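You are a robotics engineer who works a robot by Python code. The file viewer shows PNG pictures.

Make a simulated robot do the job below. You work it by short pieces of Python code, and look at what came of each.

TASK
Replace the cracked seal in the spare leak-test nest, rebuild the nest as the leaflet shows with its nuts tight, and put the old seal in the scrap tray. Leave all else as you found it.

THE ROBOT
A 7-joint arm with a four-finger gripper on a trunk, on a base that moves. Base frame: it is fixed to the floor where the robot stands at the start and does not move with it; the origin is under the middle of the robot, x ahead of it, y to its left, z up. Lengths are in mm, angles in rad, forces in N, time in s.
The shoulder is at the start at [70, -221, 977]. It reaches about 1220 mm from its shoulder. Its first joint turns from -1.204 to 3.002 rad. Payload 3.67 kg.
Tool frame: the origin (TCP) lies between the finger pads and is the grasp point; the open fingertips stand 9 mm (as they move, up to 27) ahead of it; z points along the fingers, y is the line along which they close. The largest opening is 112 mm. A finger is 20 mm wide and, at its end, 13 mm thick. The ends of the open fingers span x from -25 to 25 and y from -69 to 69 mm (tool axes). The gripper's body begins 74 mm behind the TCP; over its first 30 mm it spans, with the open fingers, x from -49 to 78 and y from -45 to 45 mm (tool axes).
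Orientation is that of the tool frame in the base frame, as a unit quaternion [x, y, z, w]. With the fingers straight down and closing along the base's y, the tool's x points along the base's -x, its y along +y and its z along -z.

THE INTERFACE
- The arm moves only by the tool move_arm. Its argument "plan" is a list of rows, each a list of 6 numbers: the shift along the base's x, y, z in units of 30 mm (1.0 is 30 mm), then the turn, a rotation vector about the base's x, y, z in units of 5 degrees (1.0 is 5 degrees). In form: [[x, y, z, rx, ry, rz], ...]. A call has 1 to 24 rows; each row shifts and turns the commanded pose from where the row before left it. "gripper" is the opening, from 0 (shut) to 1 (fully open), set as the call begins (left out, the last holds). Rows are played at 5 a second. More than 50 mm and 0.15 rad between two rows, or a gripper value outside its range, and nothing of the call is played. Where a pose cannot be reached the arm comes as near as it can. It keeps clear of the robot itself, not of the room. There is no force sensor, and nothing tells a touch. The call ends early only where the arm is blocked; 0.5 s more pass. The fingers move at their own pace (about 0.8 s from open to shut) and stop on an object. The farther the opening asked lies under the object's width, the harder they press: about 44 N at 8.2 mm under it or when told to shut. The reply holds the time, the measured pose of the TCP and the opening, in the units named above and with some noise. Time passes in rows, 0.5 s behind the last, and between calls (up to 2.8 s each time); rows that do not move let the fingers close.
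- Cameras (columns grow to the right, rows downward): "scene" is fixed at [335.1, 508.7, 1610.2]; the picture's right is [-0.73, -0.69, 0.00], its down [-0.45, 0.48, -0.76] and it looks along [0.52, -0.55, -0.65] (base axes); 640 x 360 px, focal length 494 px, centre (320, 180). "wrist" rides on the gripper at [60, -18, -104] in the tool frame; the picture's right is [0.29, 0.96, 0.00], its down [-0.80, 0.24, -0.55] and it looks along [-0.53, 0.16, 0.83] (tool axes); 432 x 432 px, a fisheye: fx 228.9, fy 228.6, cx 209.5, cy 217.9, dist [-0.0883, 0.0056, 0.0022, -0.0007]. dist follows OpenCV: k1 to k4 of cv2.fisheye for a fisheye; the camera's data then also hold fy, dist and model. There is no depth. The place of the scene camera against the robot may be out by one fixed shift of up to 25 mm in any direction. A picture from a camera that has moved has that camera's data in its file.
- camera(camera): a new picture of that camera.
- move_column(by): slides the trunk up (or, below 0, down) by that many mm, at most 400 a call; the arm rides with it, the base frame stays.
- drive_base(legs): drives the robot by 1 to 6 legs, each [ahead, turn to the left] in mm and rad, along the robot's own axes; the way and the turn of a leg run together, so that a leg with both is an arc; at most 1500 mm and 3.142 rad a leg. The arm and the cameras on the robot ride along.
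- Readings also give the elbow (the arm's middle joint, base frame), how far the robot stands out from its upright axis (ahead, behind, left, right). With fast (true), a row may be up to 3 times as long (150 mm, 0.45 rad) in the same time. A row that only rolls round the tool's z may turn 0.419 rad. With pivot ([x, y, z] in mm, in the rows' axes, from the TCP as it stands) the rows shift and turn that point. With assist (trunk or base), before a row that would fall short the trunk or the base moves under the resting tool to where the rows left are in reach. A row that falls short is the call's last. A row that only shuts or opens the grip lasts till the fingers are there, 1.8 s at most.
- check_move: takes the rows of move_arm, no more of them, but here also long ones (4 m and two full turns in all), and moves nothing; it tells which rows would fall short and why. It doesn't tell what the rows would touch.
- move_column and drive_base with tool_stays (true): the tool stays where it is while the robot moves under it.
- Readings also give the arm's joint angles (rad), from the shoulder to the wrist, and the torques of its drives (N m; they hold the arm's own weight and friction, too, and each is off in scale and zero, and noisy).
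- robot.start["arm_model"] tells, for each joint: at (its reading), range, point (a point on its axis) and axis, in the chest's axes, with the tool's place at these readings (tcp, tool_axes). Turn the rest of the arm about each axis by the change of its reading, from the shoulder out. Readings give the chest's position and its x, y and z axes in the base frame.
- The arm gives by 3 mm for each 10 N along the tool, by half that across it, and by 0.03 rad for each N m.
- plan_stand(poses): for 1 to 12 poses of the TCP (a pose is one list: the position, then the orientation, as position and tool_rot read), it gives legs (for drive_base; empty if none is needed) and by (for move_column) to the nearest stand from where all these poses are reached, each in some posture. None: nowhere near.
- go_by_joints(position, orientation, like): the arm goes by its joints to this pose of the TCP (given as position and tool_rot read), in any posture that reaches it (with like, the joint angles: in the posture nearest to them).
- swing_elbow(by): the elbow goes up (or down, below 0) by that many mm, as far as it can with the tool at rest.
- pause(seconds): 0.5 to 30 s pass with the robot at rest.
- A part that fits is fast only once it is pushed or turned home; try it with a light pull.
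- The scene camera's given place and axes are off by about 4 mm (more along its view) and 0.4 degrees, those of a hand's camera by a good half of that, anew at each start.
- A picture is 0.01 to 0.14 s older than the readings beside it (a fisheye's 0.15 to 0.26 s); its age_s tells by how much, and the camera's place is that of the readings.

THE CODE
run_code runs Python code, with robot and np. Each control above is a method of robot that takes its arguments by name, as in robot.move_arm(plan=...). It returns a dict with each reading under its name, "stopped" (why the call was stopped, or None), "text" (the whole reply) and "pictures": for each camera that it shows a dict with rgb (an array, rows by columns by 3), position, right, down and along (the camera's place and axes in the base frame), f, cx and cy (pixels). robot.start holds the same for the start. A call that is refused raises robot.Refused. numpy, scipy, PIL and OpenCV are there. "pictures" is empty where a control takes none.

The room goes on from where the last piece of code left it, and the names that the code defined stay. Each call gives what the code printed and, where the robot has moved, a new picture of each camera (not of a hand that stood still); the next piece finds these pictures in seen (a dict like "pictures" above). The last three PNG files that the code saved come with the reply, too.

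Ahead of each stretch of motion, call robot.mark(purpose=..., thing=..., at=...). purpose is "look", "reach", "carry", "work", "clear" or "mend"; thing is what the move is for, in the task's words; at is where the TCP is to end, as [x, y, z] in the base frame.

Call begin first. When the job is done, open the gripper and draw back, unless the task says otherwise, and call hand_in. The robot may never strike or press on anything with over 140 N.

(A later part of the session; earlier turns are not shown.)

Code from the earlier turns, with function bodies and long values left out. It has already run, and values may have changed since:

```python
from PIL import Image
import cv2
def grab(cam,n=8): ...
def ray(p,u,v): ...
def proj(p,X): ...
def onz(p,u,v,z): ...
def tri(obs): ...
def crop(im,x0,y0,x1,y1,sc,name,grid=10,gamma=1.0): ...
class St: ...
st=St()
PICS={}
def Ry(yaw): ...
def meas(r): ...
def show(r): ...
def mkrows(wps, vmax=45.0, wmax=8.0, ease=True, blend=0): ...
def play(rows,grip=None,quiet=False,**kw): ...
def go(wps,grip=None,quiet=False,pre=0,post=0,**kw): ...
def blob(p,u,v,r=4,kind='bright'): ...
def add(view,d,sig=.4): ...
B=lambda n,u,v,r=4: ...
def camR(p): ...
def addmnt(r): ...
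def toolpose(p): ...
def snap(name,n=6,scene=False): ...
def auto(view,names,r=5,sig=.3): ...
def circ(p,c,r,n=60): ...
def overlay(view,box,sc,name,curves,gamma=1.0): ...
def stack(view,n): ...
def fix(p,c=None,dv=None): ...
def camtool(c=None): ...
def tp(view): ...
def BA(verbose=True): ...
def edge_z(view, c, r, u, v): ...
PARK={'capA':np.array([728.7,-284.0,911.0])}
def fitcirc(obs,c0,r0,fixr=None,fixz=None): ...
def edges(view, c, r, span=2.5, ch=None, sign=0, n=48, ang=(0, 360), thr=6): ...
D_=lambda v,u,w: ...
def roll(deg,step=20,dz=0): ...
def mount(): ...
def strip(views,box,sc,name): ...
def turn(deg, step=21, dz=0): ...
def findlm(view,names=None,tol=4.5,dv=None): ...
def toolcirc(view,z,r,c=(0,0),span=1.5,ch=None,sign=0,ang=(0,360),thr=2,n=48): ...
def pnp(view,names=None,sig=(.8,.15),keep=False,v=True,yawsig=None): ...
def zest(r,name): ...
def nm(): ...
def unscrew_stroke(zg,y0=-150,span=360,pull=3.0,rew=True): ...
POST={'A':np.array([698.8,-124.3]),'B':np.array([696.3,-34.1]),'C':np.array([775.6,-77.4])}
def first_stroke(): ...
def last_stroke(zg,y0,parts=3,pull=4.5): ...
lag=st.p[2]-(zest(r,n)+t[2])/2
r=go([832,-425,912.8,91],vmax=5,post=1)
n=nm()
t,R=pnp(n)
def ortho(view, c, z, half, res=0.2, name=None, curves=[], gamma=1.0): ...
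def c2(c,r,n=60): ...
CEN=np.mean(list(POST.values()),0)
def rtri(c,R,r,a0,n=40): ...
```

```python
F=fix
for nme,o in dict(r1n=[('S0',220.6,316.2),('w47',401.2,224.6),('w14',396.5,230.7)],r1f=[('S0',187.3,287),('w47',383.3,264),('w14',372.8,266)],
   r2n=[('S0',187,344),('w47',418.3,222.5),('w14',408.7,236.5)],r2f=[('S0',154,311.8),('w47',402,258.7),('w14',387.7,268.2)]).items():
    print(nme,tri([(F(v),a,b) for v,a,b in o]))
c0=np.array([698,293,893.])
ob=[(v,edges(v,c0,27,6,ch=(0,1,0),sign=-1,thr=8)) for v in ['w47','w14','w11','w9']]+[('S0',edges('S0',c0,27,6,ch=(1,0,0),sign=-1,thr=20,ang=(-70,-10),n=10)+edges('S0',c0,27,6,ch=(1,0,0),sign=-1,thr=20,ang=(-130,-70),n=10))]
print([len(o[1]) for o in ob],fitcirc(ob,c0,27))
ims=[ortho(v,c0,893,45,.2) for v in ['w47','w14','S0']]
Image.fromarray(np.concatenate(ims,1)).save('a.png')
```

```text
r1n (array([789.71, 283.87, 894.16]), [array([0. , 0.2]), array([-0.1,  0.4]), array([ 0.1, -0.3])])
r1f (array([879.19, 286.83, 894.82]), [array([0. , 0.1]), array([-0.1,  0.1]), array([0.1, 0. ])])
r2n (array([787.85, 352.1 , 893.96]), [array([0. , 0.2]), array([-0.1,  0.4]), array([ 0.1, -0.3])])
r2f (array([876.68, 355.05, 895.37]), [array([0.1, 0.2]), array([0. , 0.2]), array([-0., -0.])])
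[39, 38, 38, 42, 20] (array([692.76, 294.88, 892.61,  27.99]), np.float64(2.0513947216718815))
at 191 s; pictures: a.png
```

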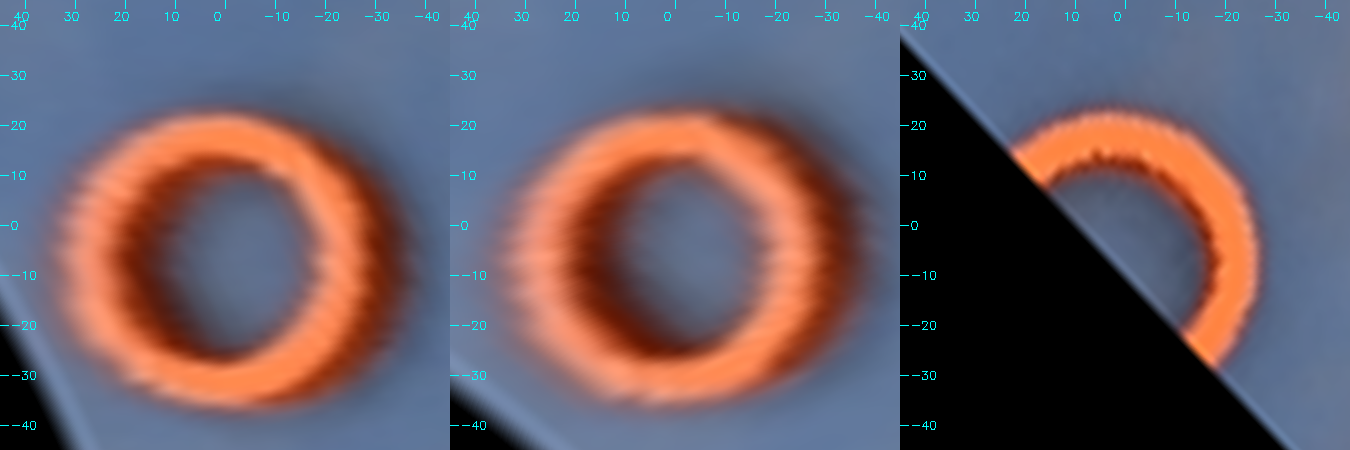

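```python
robot.mark(purpose='clear',thing='nut',at=[832,-425,945])
r=go([832,-425,945,91],grip=40,pre=1,vmax=22)
n=nm();snap(n); PARK['nutC_view']=n
u=np.array([np.cos(np.radians(1.4)),np.sin(np.radians(1.4))]); GP=CEN+12.7*u; print(GP)
robot.mark(purpose='reach',thing='red clamp plate',at=[*GP,961])
r=go([[825,-390,1020,91],[745,-120,1025,91.4],[GP[0]-.5,GP[1]-.5,1000,91.4]],grip=112,blend=50,vmax=42,post=2)
print(r['joint angles'],r['elbow'])
n=nm();snap(n,scene=True); t,R=pnp(n); print(n)
ortho(n,CEN,957.3,85,.17,'a.png',[rtri(CEN,52.1,13,1.4),c2(CEN,29.2)]+[c2(POST[k],4.8,20) for k in 'ABC'])
```

```text
t 192.1 cmd [ 832. -425.  945.] yaw 91.0 dp [-0.4  1.7 -1.3] drot [0.08 0.08 0.05] w 39.7 q7 -1.157 tq [42.75, -12.5, 18.72, -4.95, 0.11, 0.09, -0.03] 
w57 tool(cam) [ 832.23 -422.88  944.38] -cmd [ 0.23  2.12 -0.62] rot [ 0.12  0.17 -0.03]
[736.26 -78.29]
t 195.3 cmd [ 735.76  -78.79 1000.  ] yaw 91.4 dp [ 1.44  1.99 -0.9 ] drot [0.08 0.08 0.06] w 111.9 q7 -0.621 tq [43.22, -0.61, 18.11, -7.76, 0.03, 0.15, -0.02] 
[2.244, 0.532, 1.121, 1.674, -1.009, -1.459, -0.621] [441.7, -456.3, 1254.1]
w58 tool(cam) [738.2  -76.89 999.06] -cmd [ 2.44  1.9  -0.94] rot [ 0.16 -0.04  0.13]
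w58 pnp [738.   -76.28 998.86] -cmd [ 2.23  2.51 -1.14] rot [ 0.18 -0.03  0.08] dev [-0.21  0.61 -0.19  0.02  0.01 -0.05] n 4 rms 0.13
w58
at 195 s; pictures: scene, wrist, a.png
```

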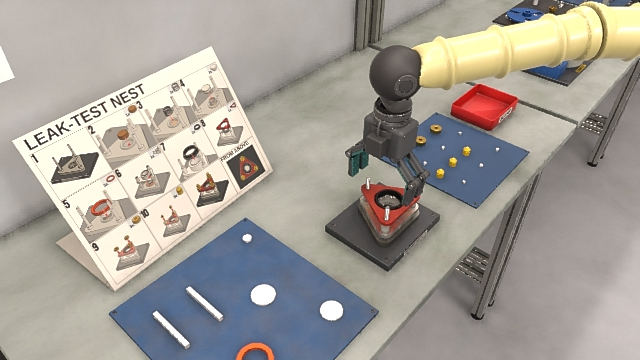

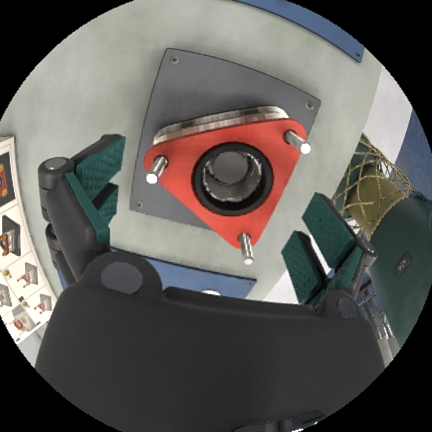

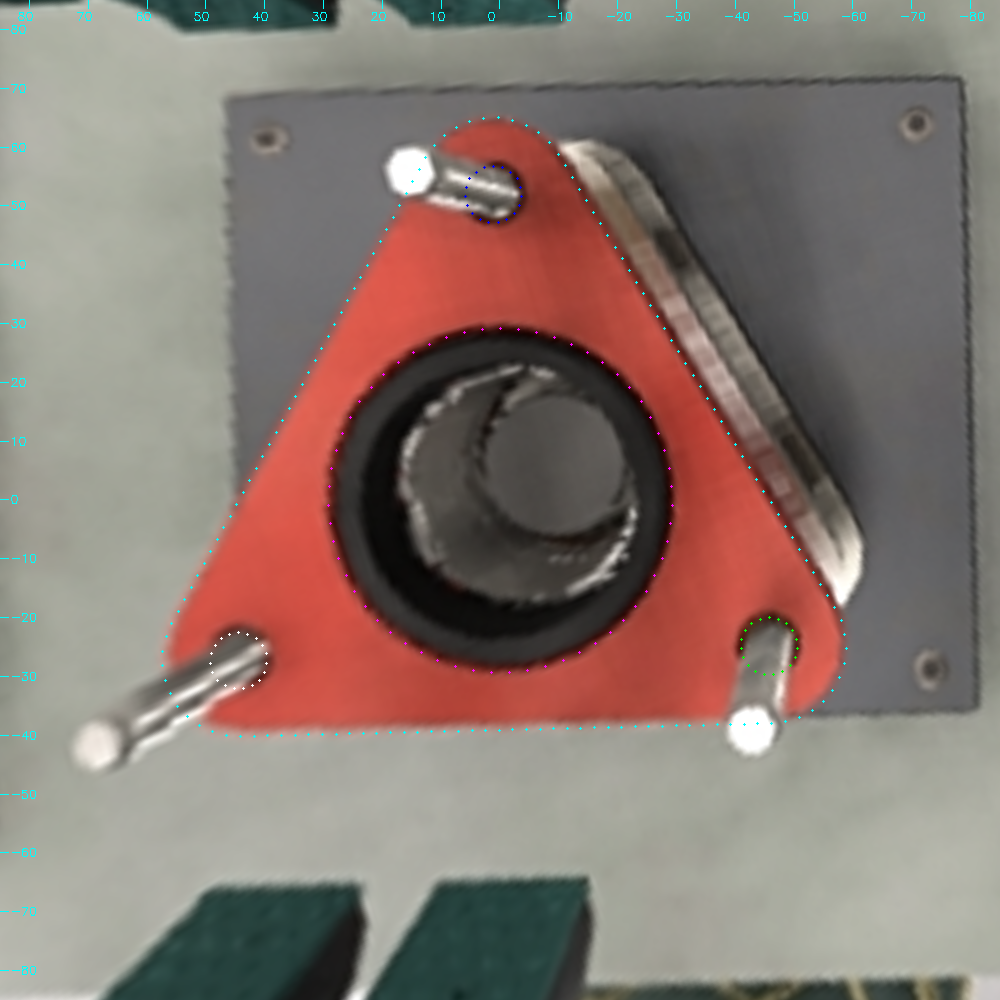

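```python
r=go([[734.3,-80.3,985,91.3],[734.3,-80.3,961.5,91.3]],vmax=14,post=1)
n=nm();snap(n,3); t,R=pnp(n); print(t[:2]-GP)
assert np.abs(t[:2]-GP).max()<2 and t[2]<963.5
d=GP-t[:2]
r=play([[d[0]/30*.6,d[1]/30*.6,0,0,0,0]]+[[0]*6]*2,grip=93)
n=nm();snap(n,scene=True); t,R=pnp(n); print(n); VPL=n; TPL=(t,R)
crop(PICS[n],60,100,380,310,3.5,'a.png'); crop(PICS['S'+n],335,150,445,250,10,'b.png')
```

```text
t 196.6 cmd [734.3 -80.3 961.5] yaw 91.3 dp [-1.1 -0.4  1.2] drot [0.08 0.08 0.16] w 111.9 q7 -0.6 tq [43.59, -0.49, 18.6, -7.19, 0.18, -0.03, -0.08] 
w59 tool(cam) [736.1  -78.79 962.55] -cmd [1.8  1.51 1.05] rot [0.22 0.05 0.28]
w59 pnp [735.11 -78.64 960.58] -cmd [ 0.81  1.66 -0.92] rot [0.21 0.09 0.31] dev [-0.99  0.15 -1.97 -0.01  0.04  0.03] n 2 rms 0.13
[-1.15 -0.35]
t 197.6 cmd [734.99 -80.09 961.5 ] yaw 91.3 dp [0.61 1.49 0.1 ] drot [ 0.25 -0.24  0.32] w 102.7 q7 -0.6 tq [42.1, -0.98, 16.34, -6.39, 0.3, -0.29, 0.0] 
w60 tool(cam) [736.49 -78.81 962.89] -cmd [1.5  1.28 1.39] rot [ 0.3  -0.09  0.15]
w60 pnp [736.13 -78.43 961.92] -cmd [1.14 1.66 0.42] rot [ 0.35 -0.11  0.35] dev [-0.35  0.38 -0.96  0.04 -0.01  0.2 ] n 2 rms 0.15
w60
at 198 s; pictures: scene, wrist, a.png, b.png
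```

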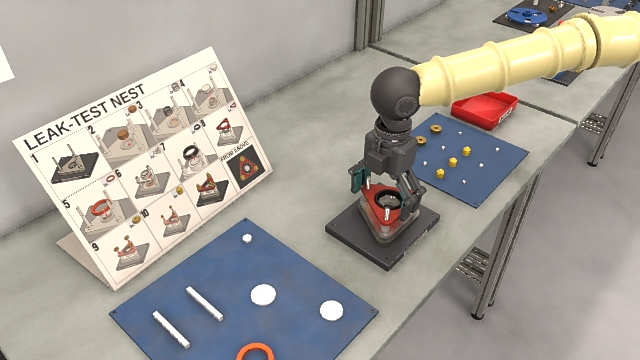

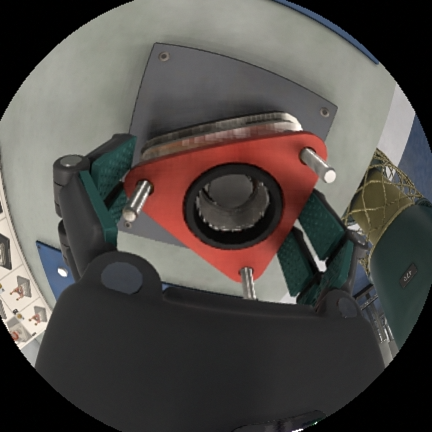

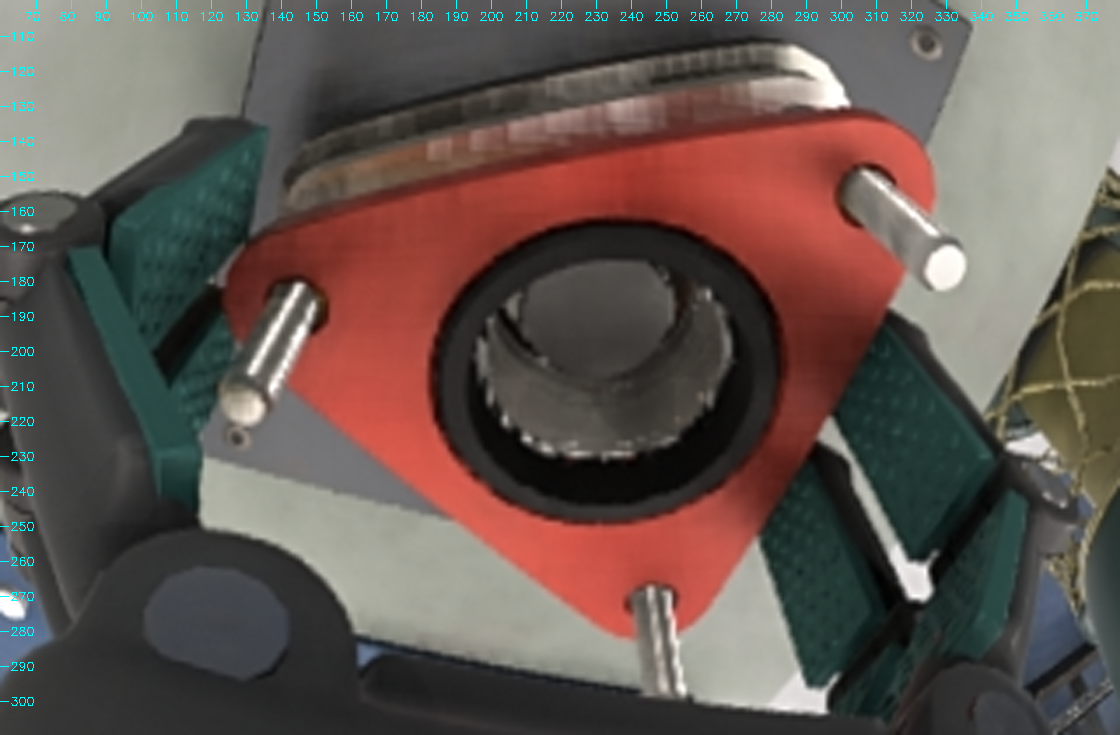

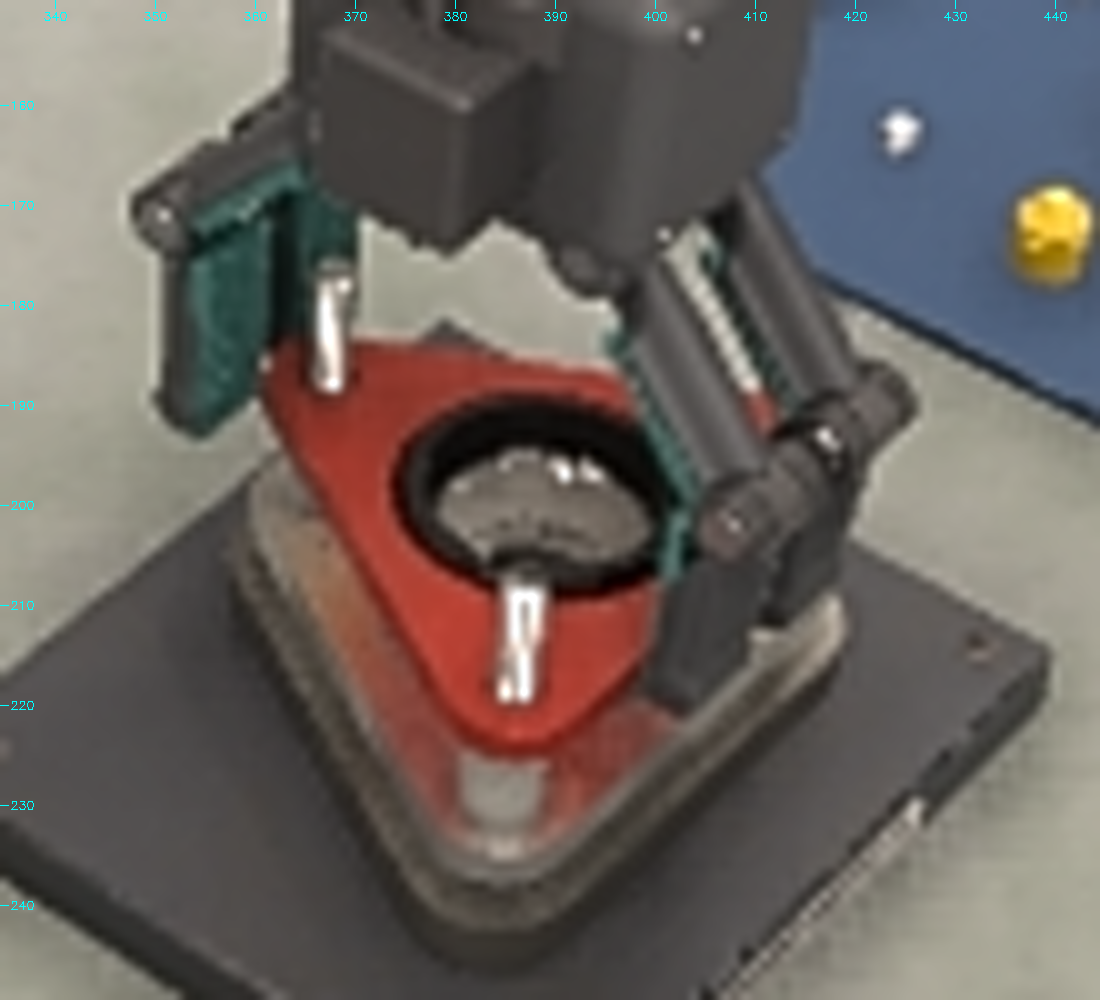

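```python
robot.mark(purpose='carry',thing='red clamp plate',at=[736.2,-78.4,1008])
r=go([735.0,-80.0,975,91.3],vmax=5)
n=nm();snap(n,3); t,R=pnp(n); crop(PICS[n],60,100,380,310,3.5,'a.png')
assert r['position'][2]>972
r=go([735.0,-80.0,1008,91.3],vmax=10,post=1)
n=nm();snap(n,scene=True); t,R=pnp(n); print(n); VPL2=n
crop(PICS[n],60,100,380,310,3.5,'b.png'); crop(PICS['S'+n],335,140,445,250,10,'c.png')
```

```text
t 198.7 cmd [735. -80. 975.] yaw 91.3 dp [-0.9 -0.7  0.5] drot [0.16 0.   0.16] w 102.7 q7 -0.611 tq [43.72, -2.25, 17.92, -7.57, 0.09, -0.03, 0.01] 
w61 tool(cam) [735.27 -79.45 975.89] -cmd [0.27 0.55 0.89] rot [ 0.18 -0.    0.2 ]
w61 pnp [736.85 -79.15 975.32] -cmd [1.85 0.85 0.32] rot [ 0.22 -0.07  0.24] dev [ 1.58  0.3  -0.57  0.04 -0.07  0.03] n 1 rms 0.11
t 200.2 cmd [ 735.  -80. 1008.] yaw 91.3 dp [-0.8  0.7  0.7] drot [0.16 0.   0.16] w 102.7 q7 -0.621 tq [43.97, -2.35, 18.12, -7.64, 0.06, -0.07, 0.09] 
w62 tool(cam) [ 736.22  -79.31 1008.9 ] -cmd [1.22 0.69 0.9 ] rot [ 0.2  -0.05  0.24]
w62 pnp [ 735.71  -79.43 1008.11] -cmd [0.71 0.57 0.11] rot [ 0.22 -0.07  0.27] dev [-0.51 -0.12 -0.79  0.02 -0.03  0.03] n 4 rms 0.27
w62
at 200 s; pictures: scene, wrist, a.png, b.png, c.png
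```

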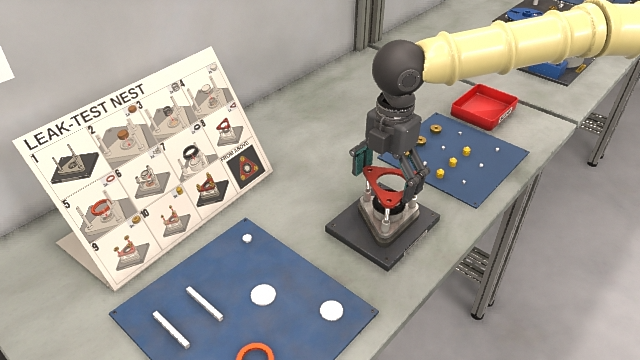

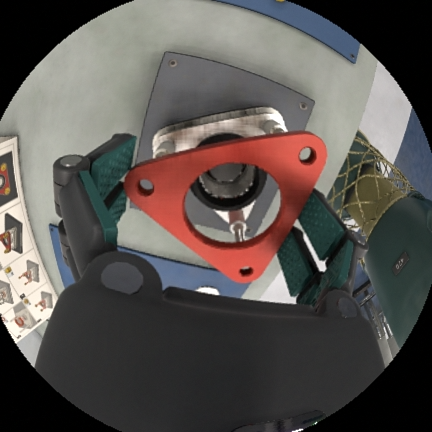

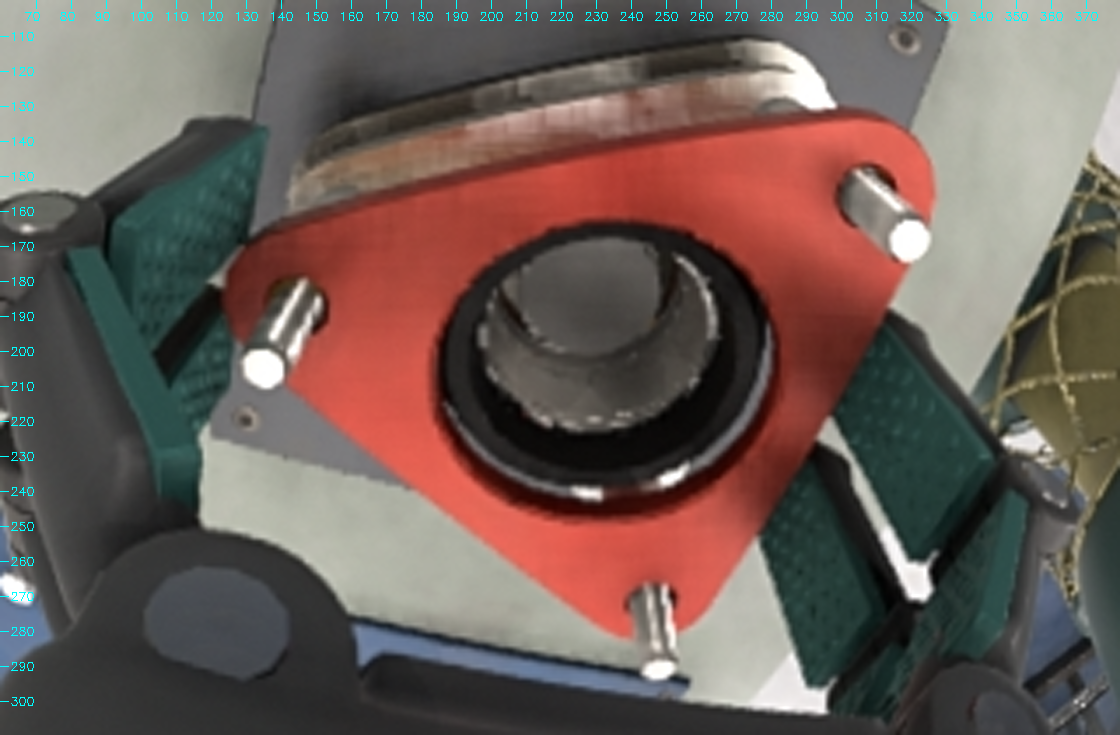

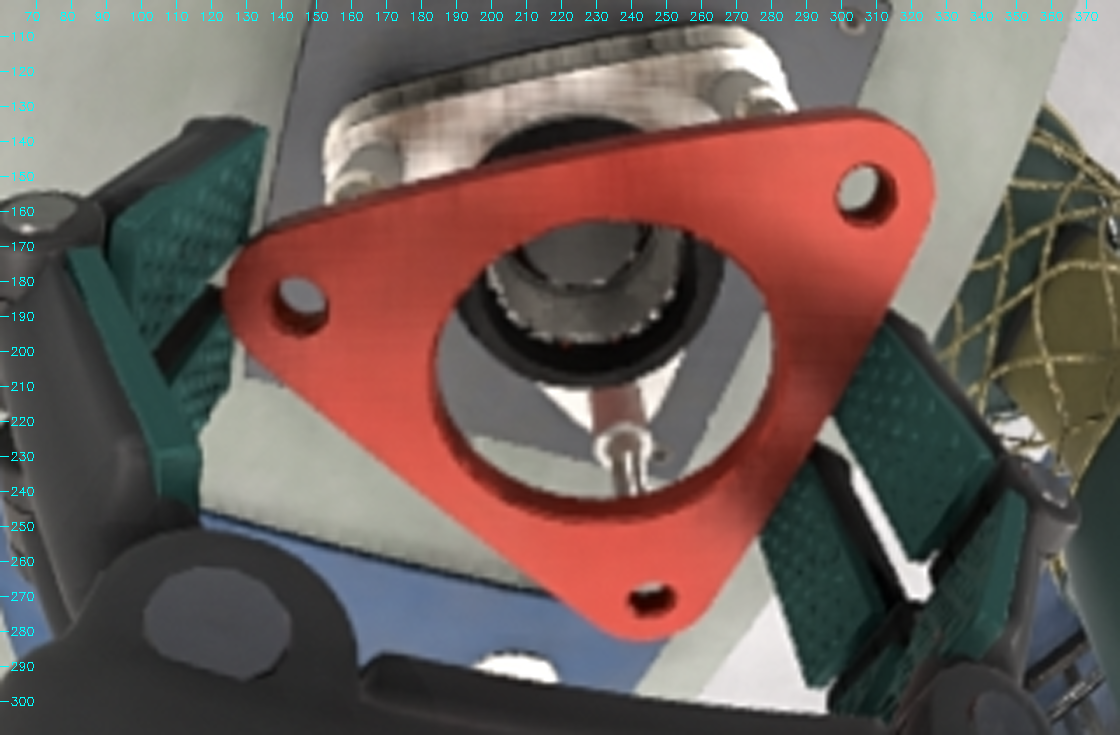

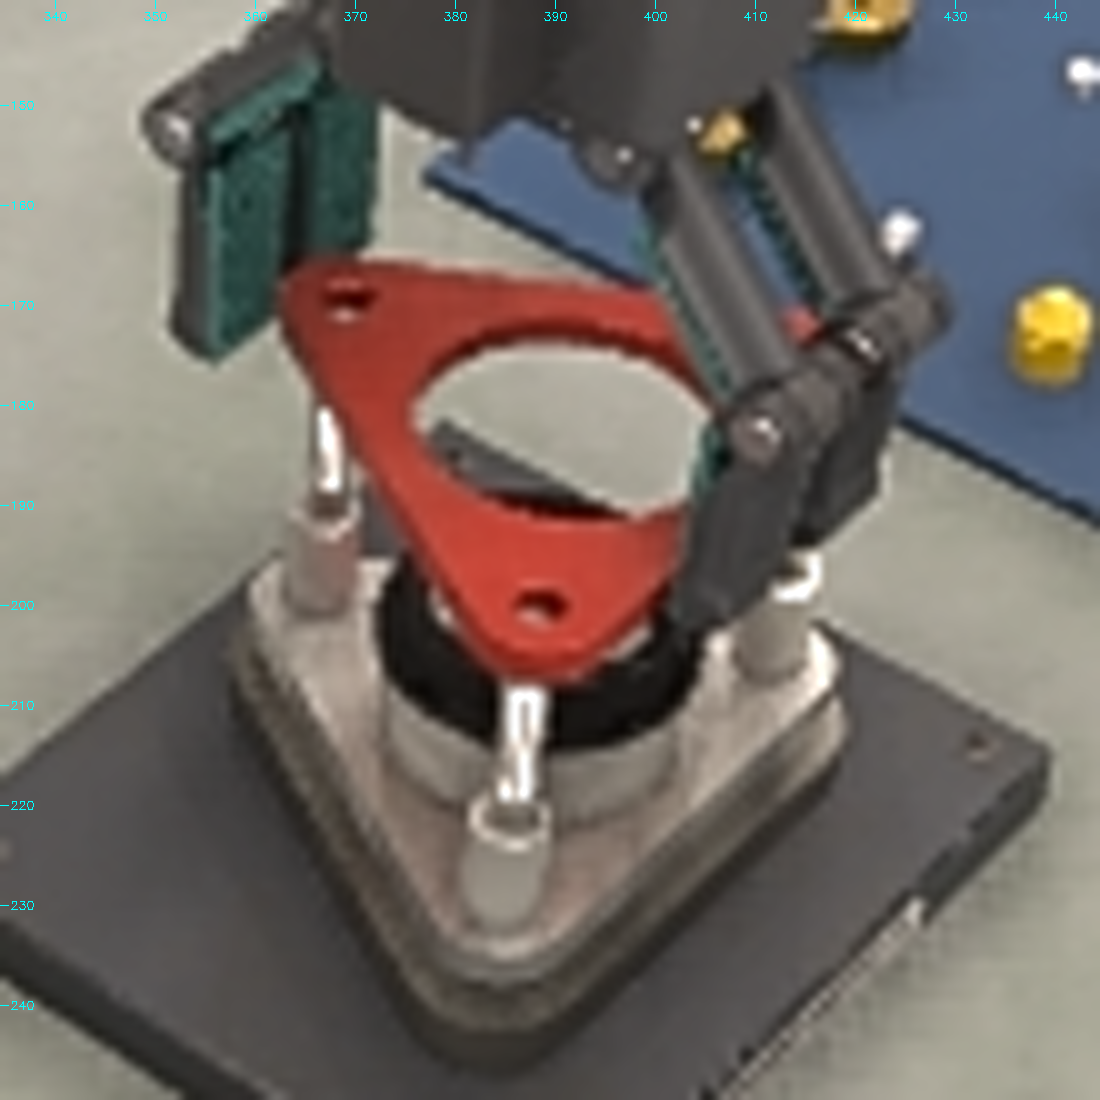

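```python
robot.mark(purpose='carry',thing='red clamp plate',at=[846,320,905])
r=go([[738,-65,1018,91.3],[800,150,1010,91.5],[845.5,319,960,91.7],[845.5,319,922,91.7]],blend=60,vmax=38,post=1)
print(r['joint angles'],r['elbow'])
n=nm();snap(n,scene=True); t,R=pnp(n); print(n)
rails=[np.array([[789.7,283.9]])+np.linspace(0,1,30)[:,None]*[89.5,2.9],np.array([[787.9,352.1]])+np.linspace(0,1,30)[:,None]*[88.8,2.9]]
ortho(n,[833.4,319.5],894.5,90,.2,'a.png',rails+[rtri(t[:2]-12.7*u,52.1,12.4,1.8)])
crop(PICS['S'+n],340,160,445,255,11,'b.png')
```

```text
t 203.4 cmd [845.5 319.  922. ] yaw 91.7 dp [ 0.9  1.7 -0.8] drot [ 0.16  0.   -0.24] w 102.7 q7 -0.675 tq [52.97, 13.41, 11.14, -8.64, 0.11, -0.12, 0.1] 
[1.946, -0.281, 1.166, 0.73, -0.951, -1.524, -0.675] [529.8, -45.0, 1143.6]
w63 tool(cam) [847.86 320.47 922.9 ] -cmd [2.36 1.47 0.9 ] rot [ 0.2  -0.03 -0.14]
no landmarks
w63
at 203 s; pictures: scene, wrist, a.png, b.png
```

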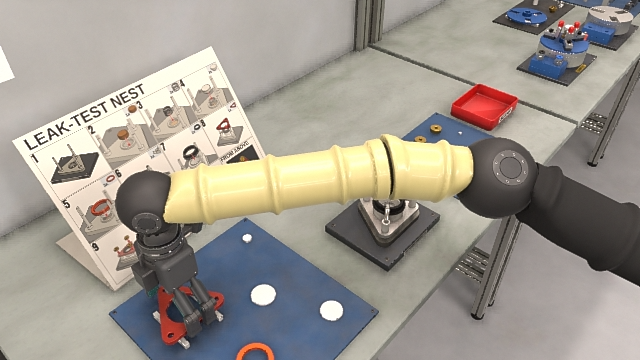

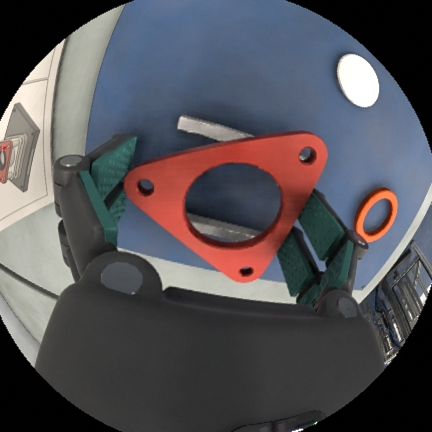

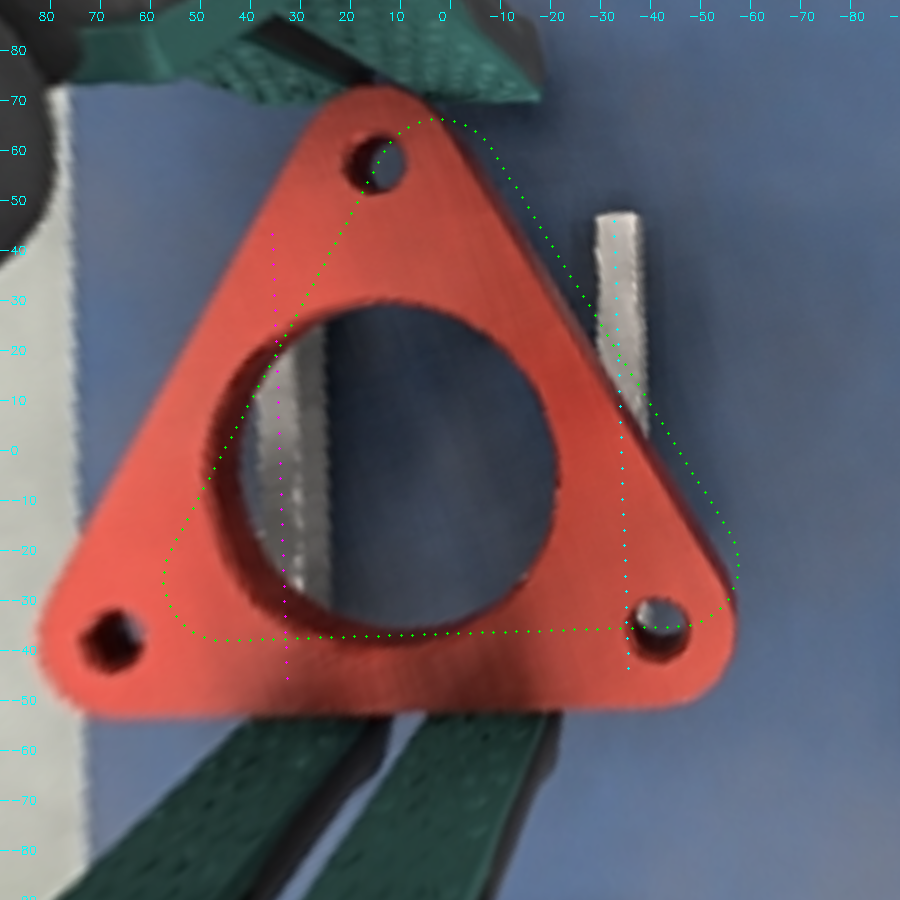

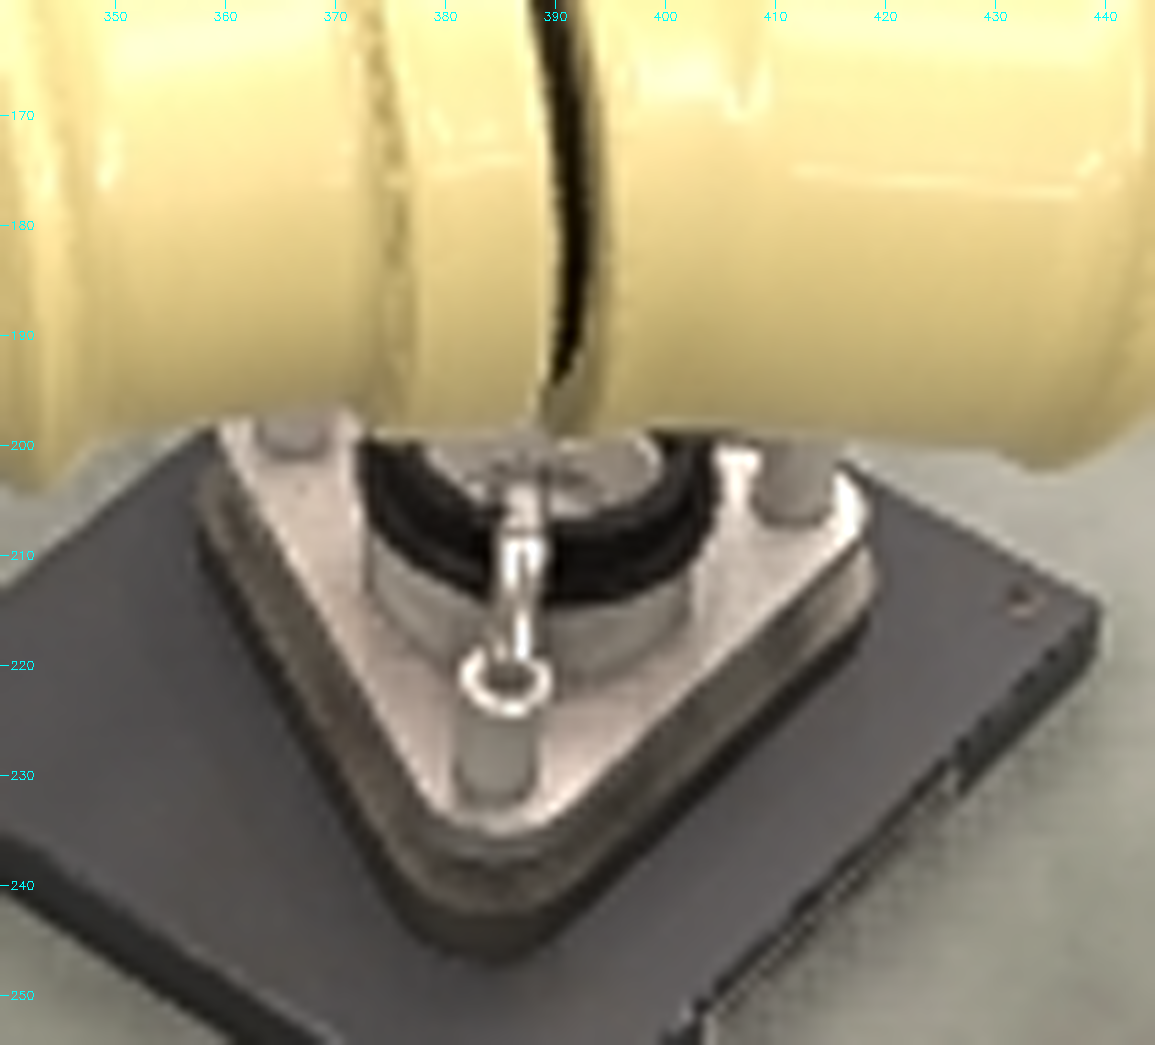

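```python
r=go([[845.0,318.5,909,91.7]],vmax=8)
r=go([[845.0,318.5,903.5,91.7]],vmax=4,post=1)
n=nm();snap(n,3); PARK['plate']=toolpose(PICS[n])[0]; PARK['plate_cmd']=st.p.copy(); crop(PICS[n],60,100,380,310,3,'a.png')
```

```text
t 204.4 cmd [845.  318.5 909. ] yaw 91.7 dp [-0.9  0.7  0.5] drot [ 0.16  0.   -0.24] w 102.7 q7 -0.665 tq [53.72, 12.76, 12.59, -9.32, 0.19, -0.06, -0.01] 
t 205.3 cmd [845.  318.5 903.5] yaw 91.7 dp [-0.1  1.4  4.4] drot [ 0.41 -0.24 -0.24] w 102.7 q7 -0.663 tq [46.29, 10.92, 9.28, -6.18, 0.17, -0.23, 0.02] 
w64 tool(cam) [846.82 320.03 908.18] -cmd [1.82 1.53 4.68] rot [ 0.5  -0.15 -0.18]
at 205 s; pictures: scene, wrist, a.png
```

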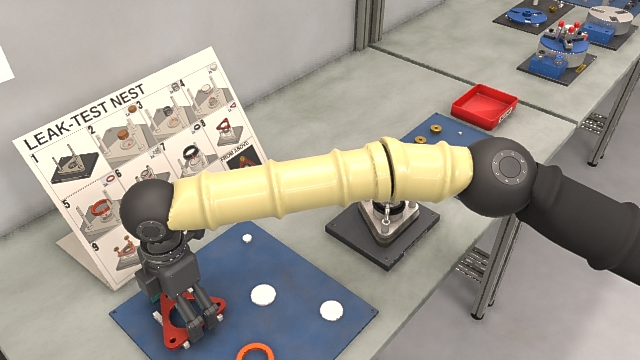

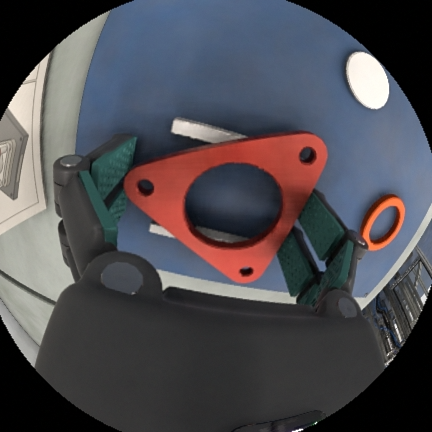

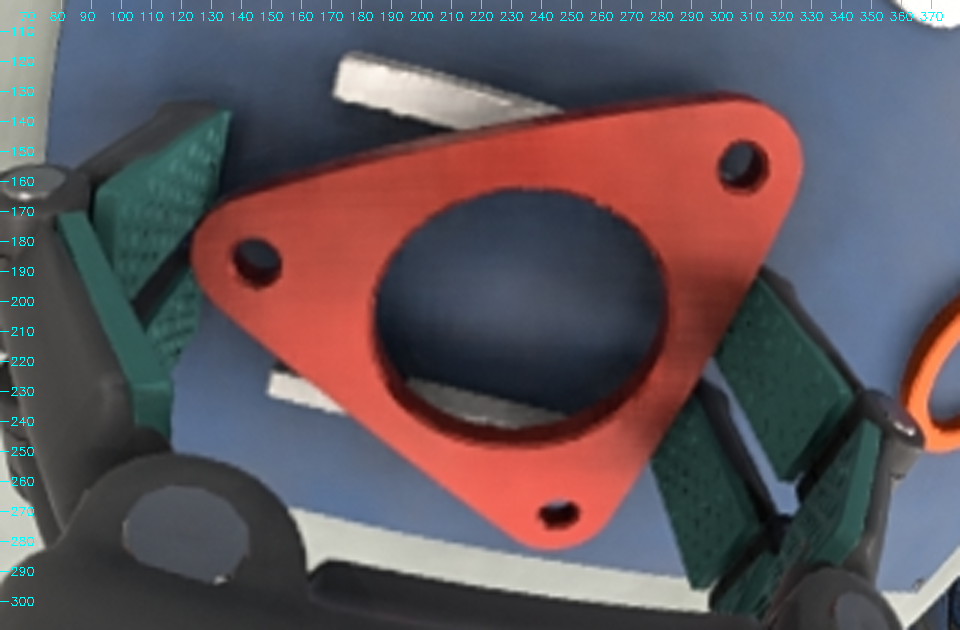

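```python
robot.mark(purpose='clear',thing='red clamp plate',at=[846,320,945])
r=play([[0,0,3.5/30,0,0,0],[0]*6]+[[0,0,.3,0,0,0],[0,0,.5,0,0,0],[0,0,.5,0,0,0]],grip=112)
n=nm();snap(n,3); PARK['plate_view']=n; crop(PICS[n],60,80,380,310,3,'a.png')
robot.mark(purpose='reach',thing='black ring',at=[737.5,-78.3,972])
r=go([[835,290,1020,78],[745,-30,1040,8],[736.5,-79,1022,1.4]],grip=78,blend=55,vmax=42,wmax=8.4,post=2)
print(r['joint angles'],r['elbow'])
n=nm();snap(n,scene=True); t,R=pnp(n); print(n)
crop(PICS[n],110,70,330,260,5,'b.png'); crop(PICS['S'+n],345,165,435,255,12,'c.png')
```

```text
t 206.9 cmd [845.  318.5 946. ] yaw 91.7 dp [0.7 1.6 1.3] drot [0.08 0.24 0.41] w 112.0 q7 -0.703 tq [53.56, 14.24, 10.91, -8.77, 0.18, 0.02, 0.04] 
w65 tool(cam) [846.96 321.26 946.16] -cmd [1.96 2.76 0.16] rot [-0.01  0.2   0.23]
t 210.2 cmd [ 736.5  -79.  1022. ] yaw 1.4 dp [-0.1  2.5 -0.4] drot [ 0.12 -0.11  0.32] w 77.8 q7 0.805 tq [42.0, -1.31, 14.76, -10.23, 0.06, -0.06, -0.01] 
[2.447, 0.419, 0.85, 1.655, -0.791, -1.321, 0.805] [399.7, -406.1, 1336.4]
w66 tool(cam) [ 738.52  -77.08 1020.32] -cmd [ 2.02  1.92 -1.68] rot [ 0.03 -0.2   0.31]
w66 pnp [ 738.31  -75.5  1021.02] -cmd [ 1.81  3.5  -0.98] rot [ 0.11 -0.21  0.28] dev [-0.21  1.58  0.7   0.08 -0.01 -0.03] n 11 rms 0.08
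w66
at 210 s; pictures: scene, wrist, a.png, b.png, c.png
```

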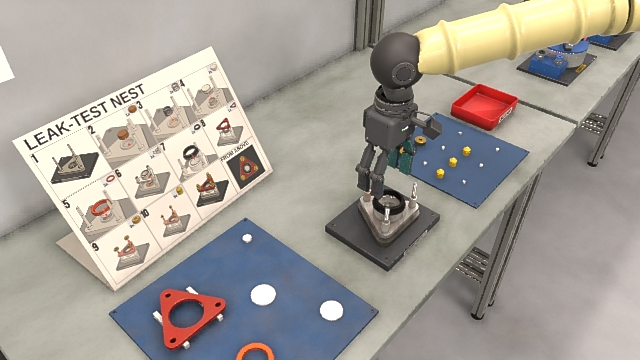

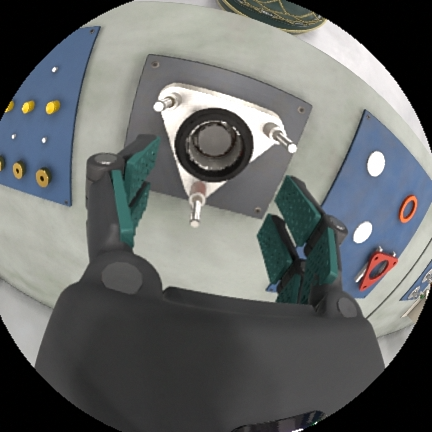

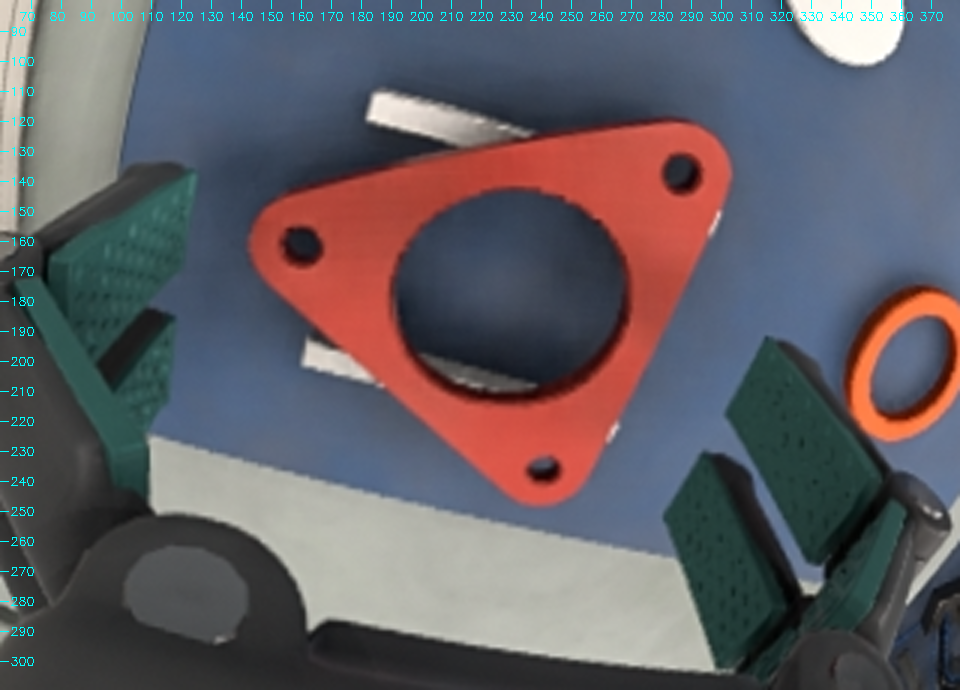

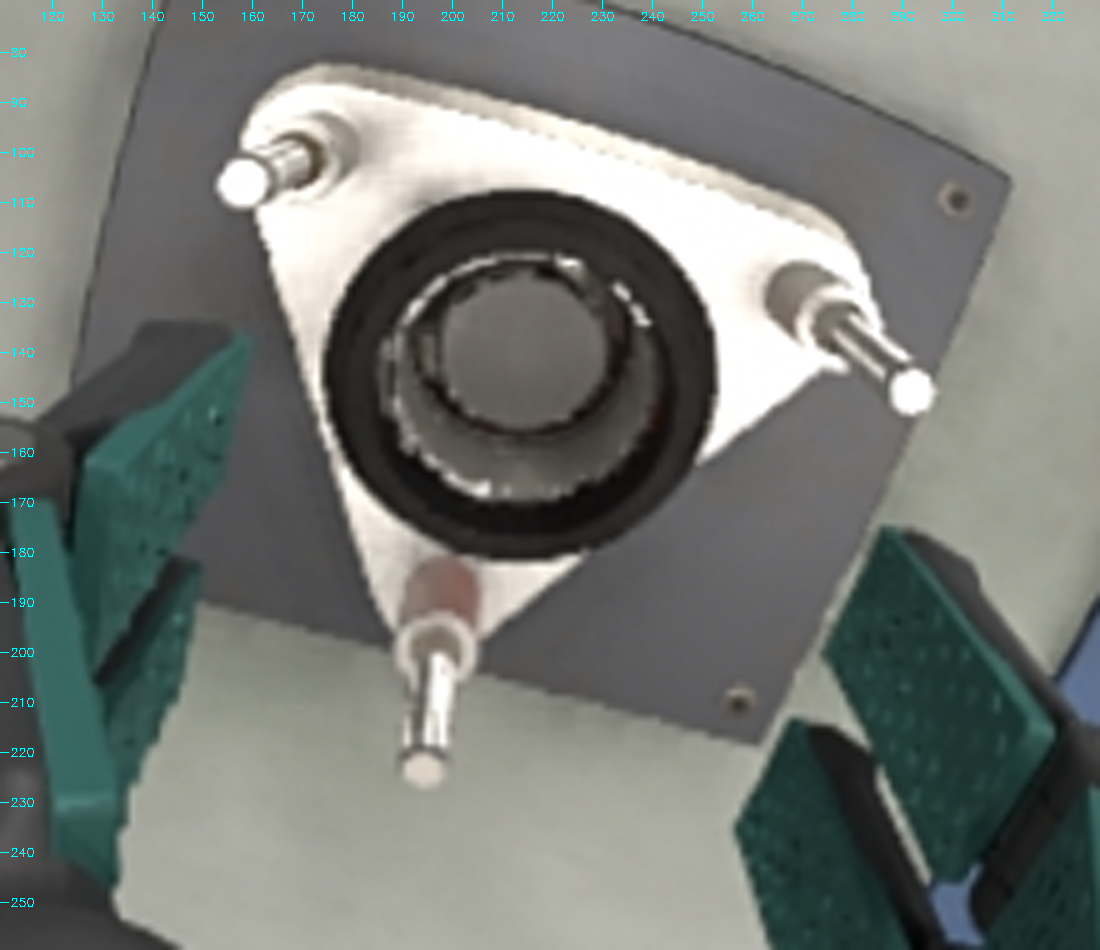

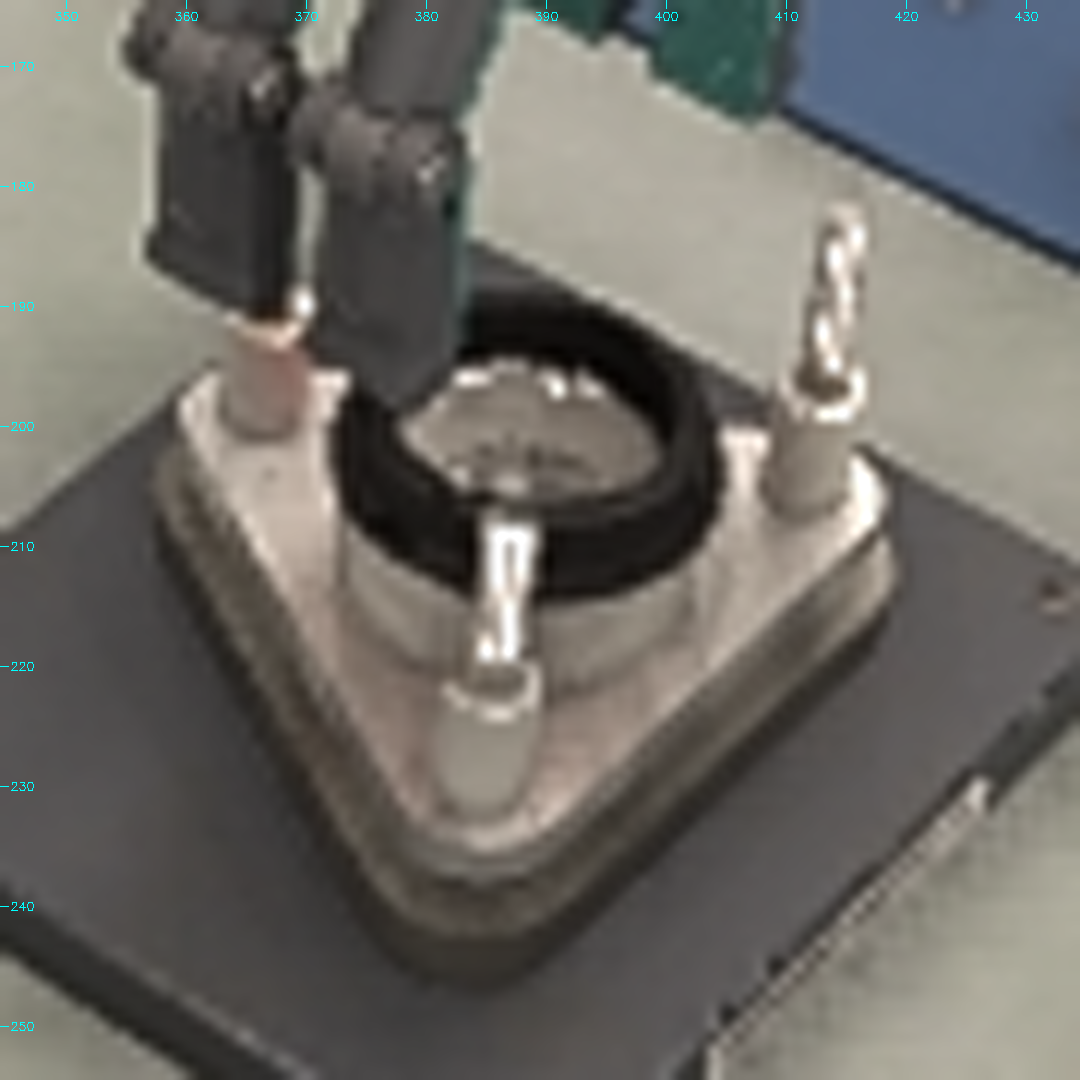

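```python
C3=lambda z:[*CEN,z]
def rt3(P,R,r,z,c=None,a0=1.4): 
    q=rtri(CEN if c is None else c,R,r,a0); return proj(P,np.c_[q,np.full(len(q),z)])
P=fix('Sw66')
overlay('Sw66',(350,175,425,252),14,'a.png',[circ(P,C3(957.3),28.3),circ(P,C3(950),32),circ(P,C3(943),32),circ(P,C3(927),31),rt3(P,52.1,13,927),rt3(P,52.1,13,919),rt3(P,52.1,13,897)]+[circ(P,[*POST[k],z],7.5,24) for k in 'ABC' for z in (927,950)],gamma=.6)
P=fix('w66')
overlay('w66',(150,75,300,230),7,'b.png',[circ(P,C3(957.3),28.3),circ(P,C3(950),32),circ(P,C3(943),32),circ(P,C3(927),31),rt3(P,52.1,13,927),rt3(P,52.1,13,919),rt3(P,52.1,13,897)]+[circ(P,[*POST[k],z],7.5,24) for k in 'ABC' for z in (927,950)],gamma=.5)
crop(PICS['Sw66'],365,180,412,228,22,'c.png',gamma=.45)
```

```text
at 210 s; pictures: a.png, b.png, c.png
```

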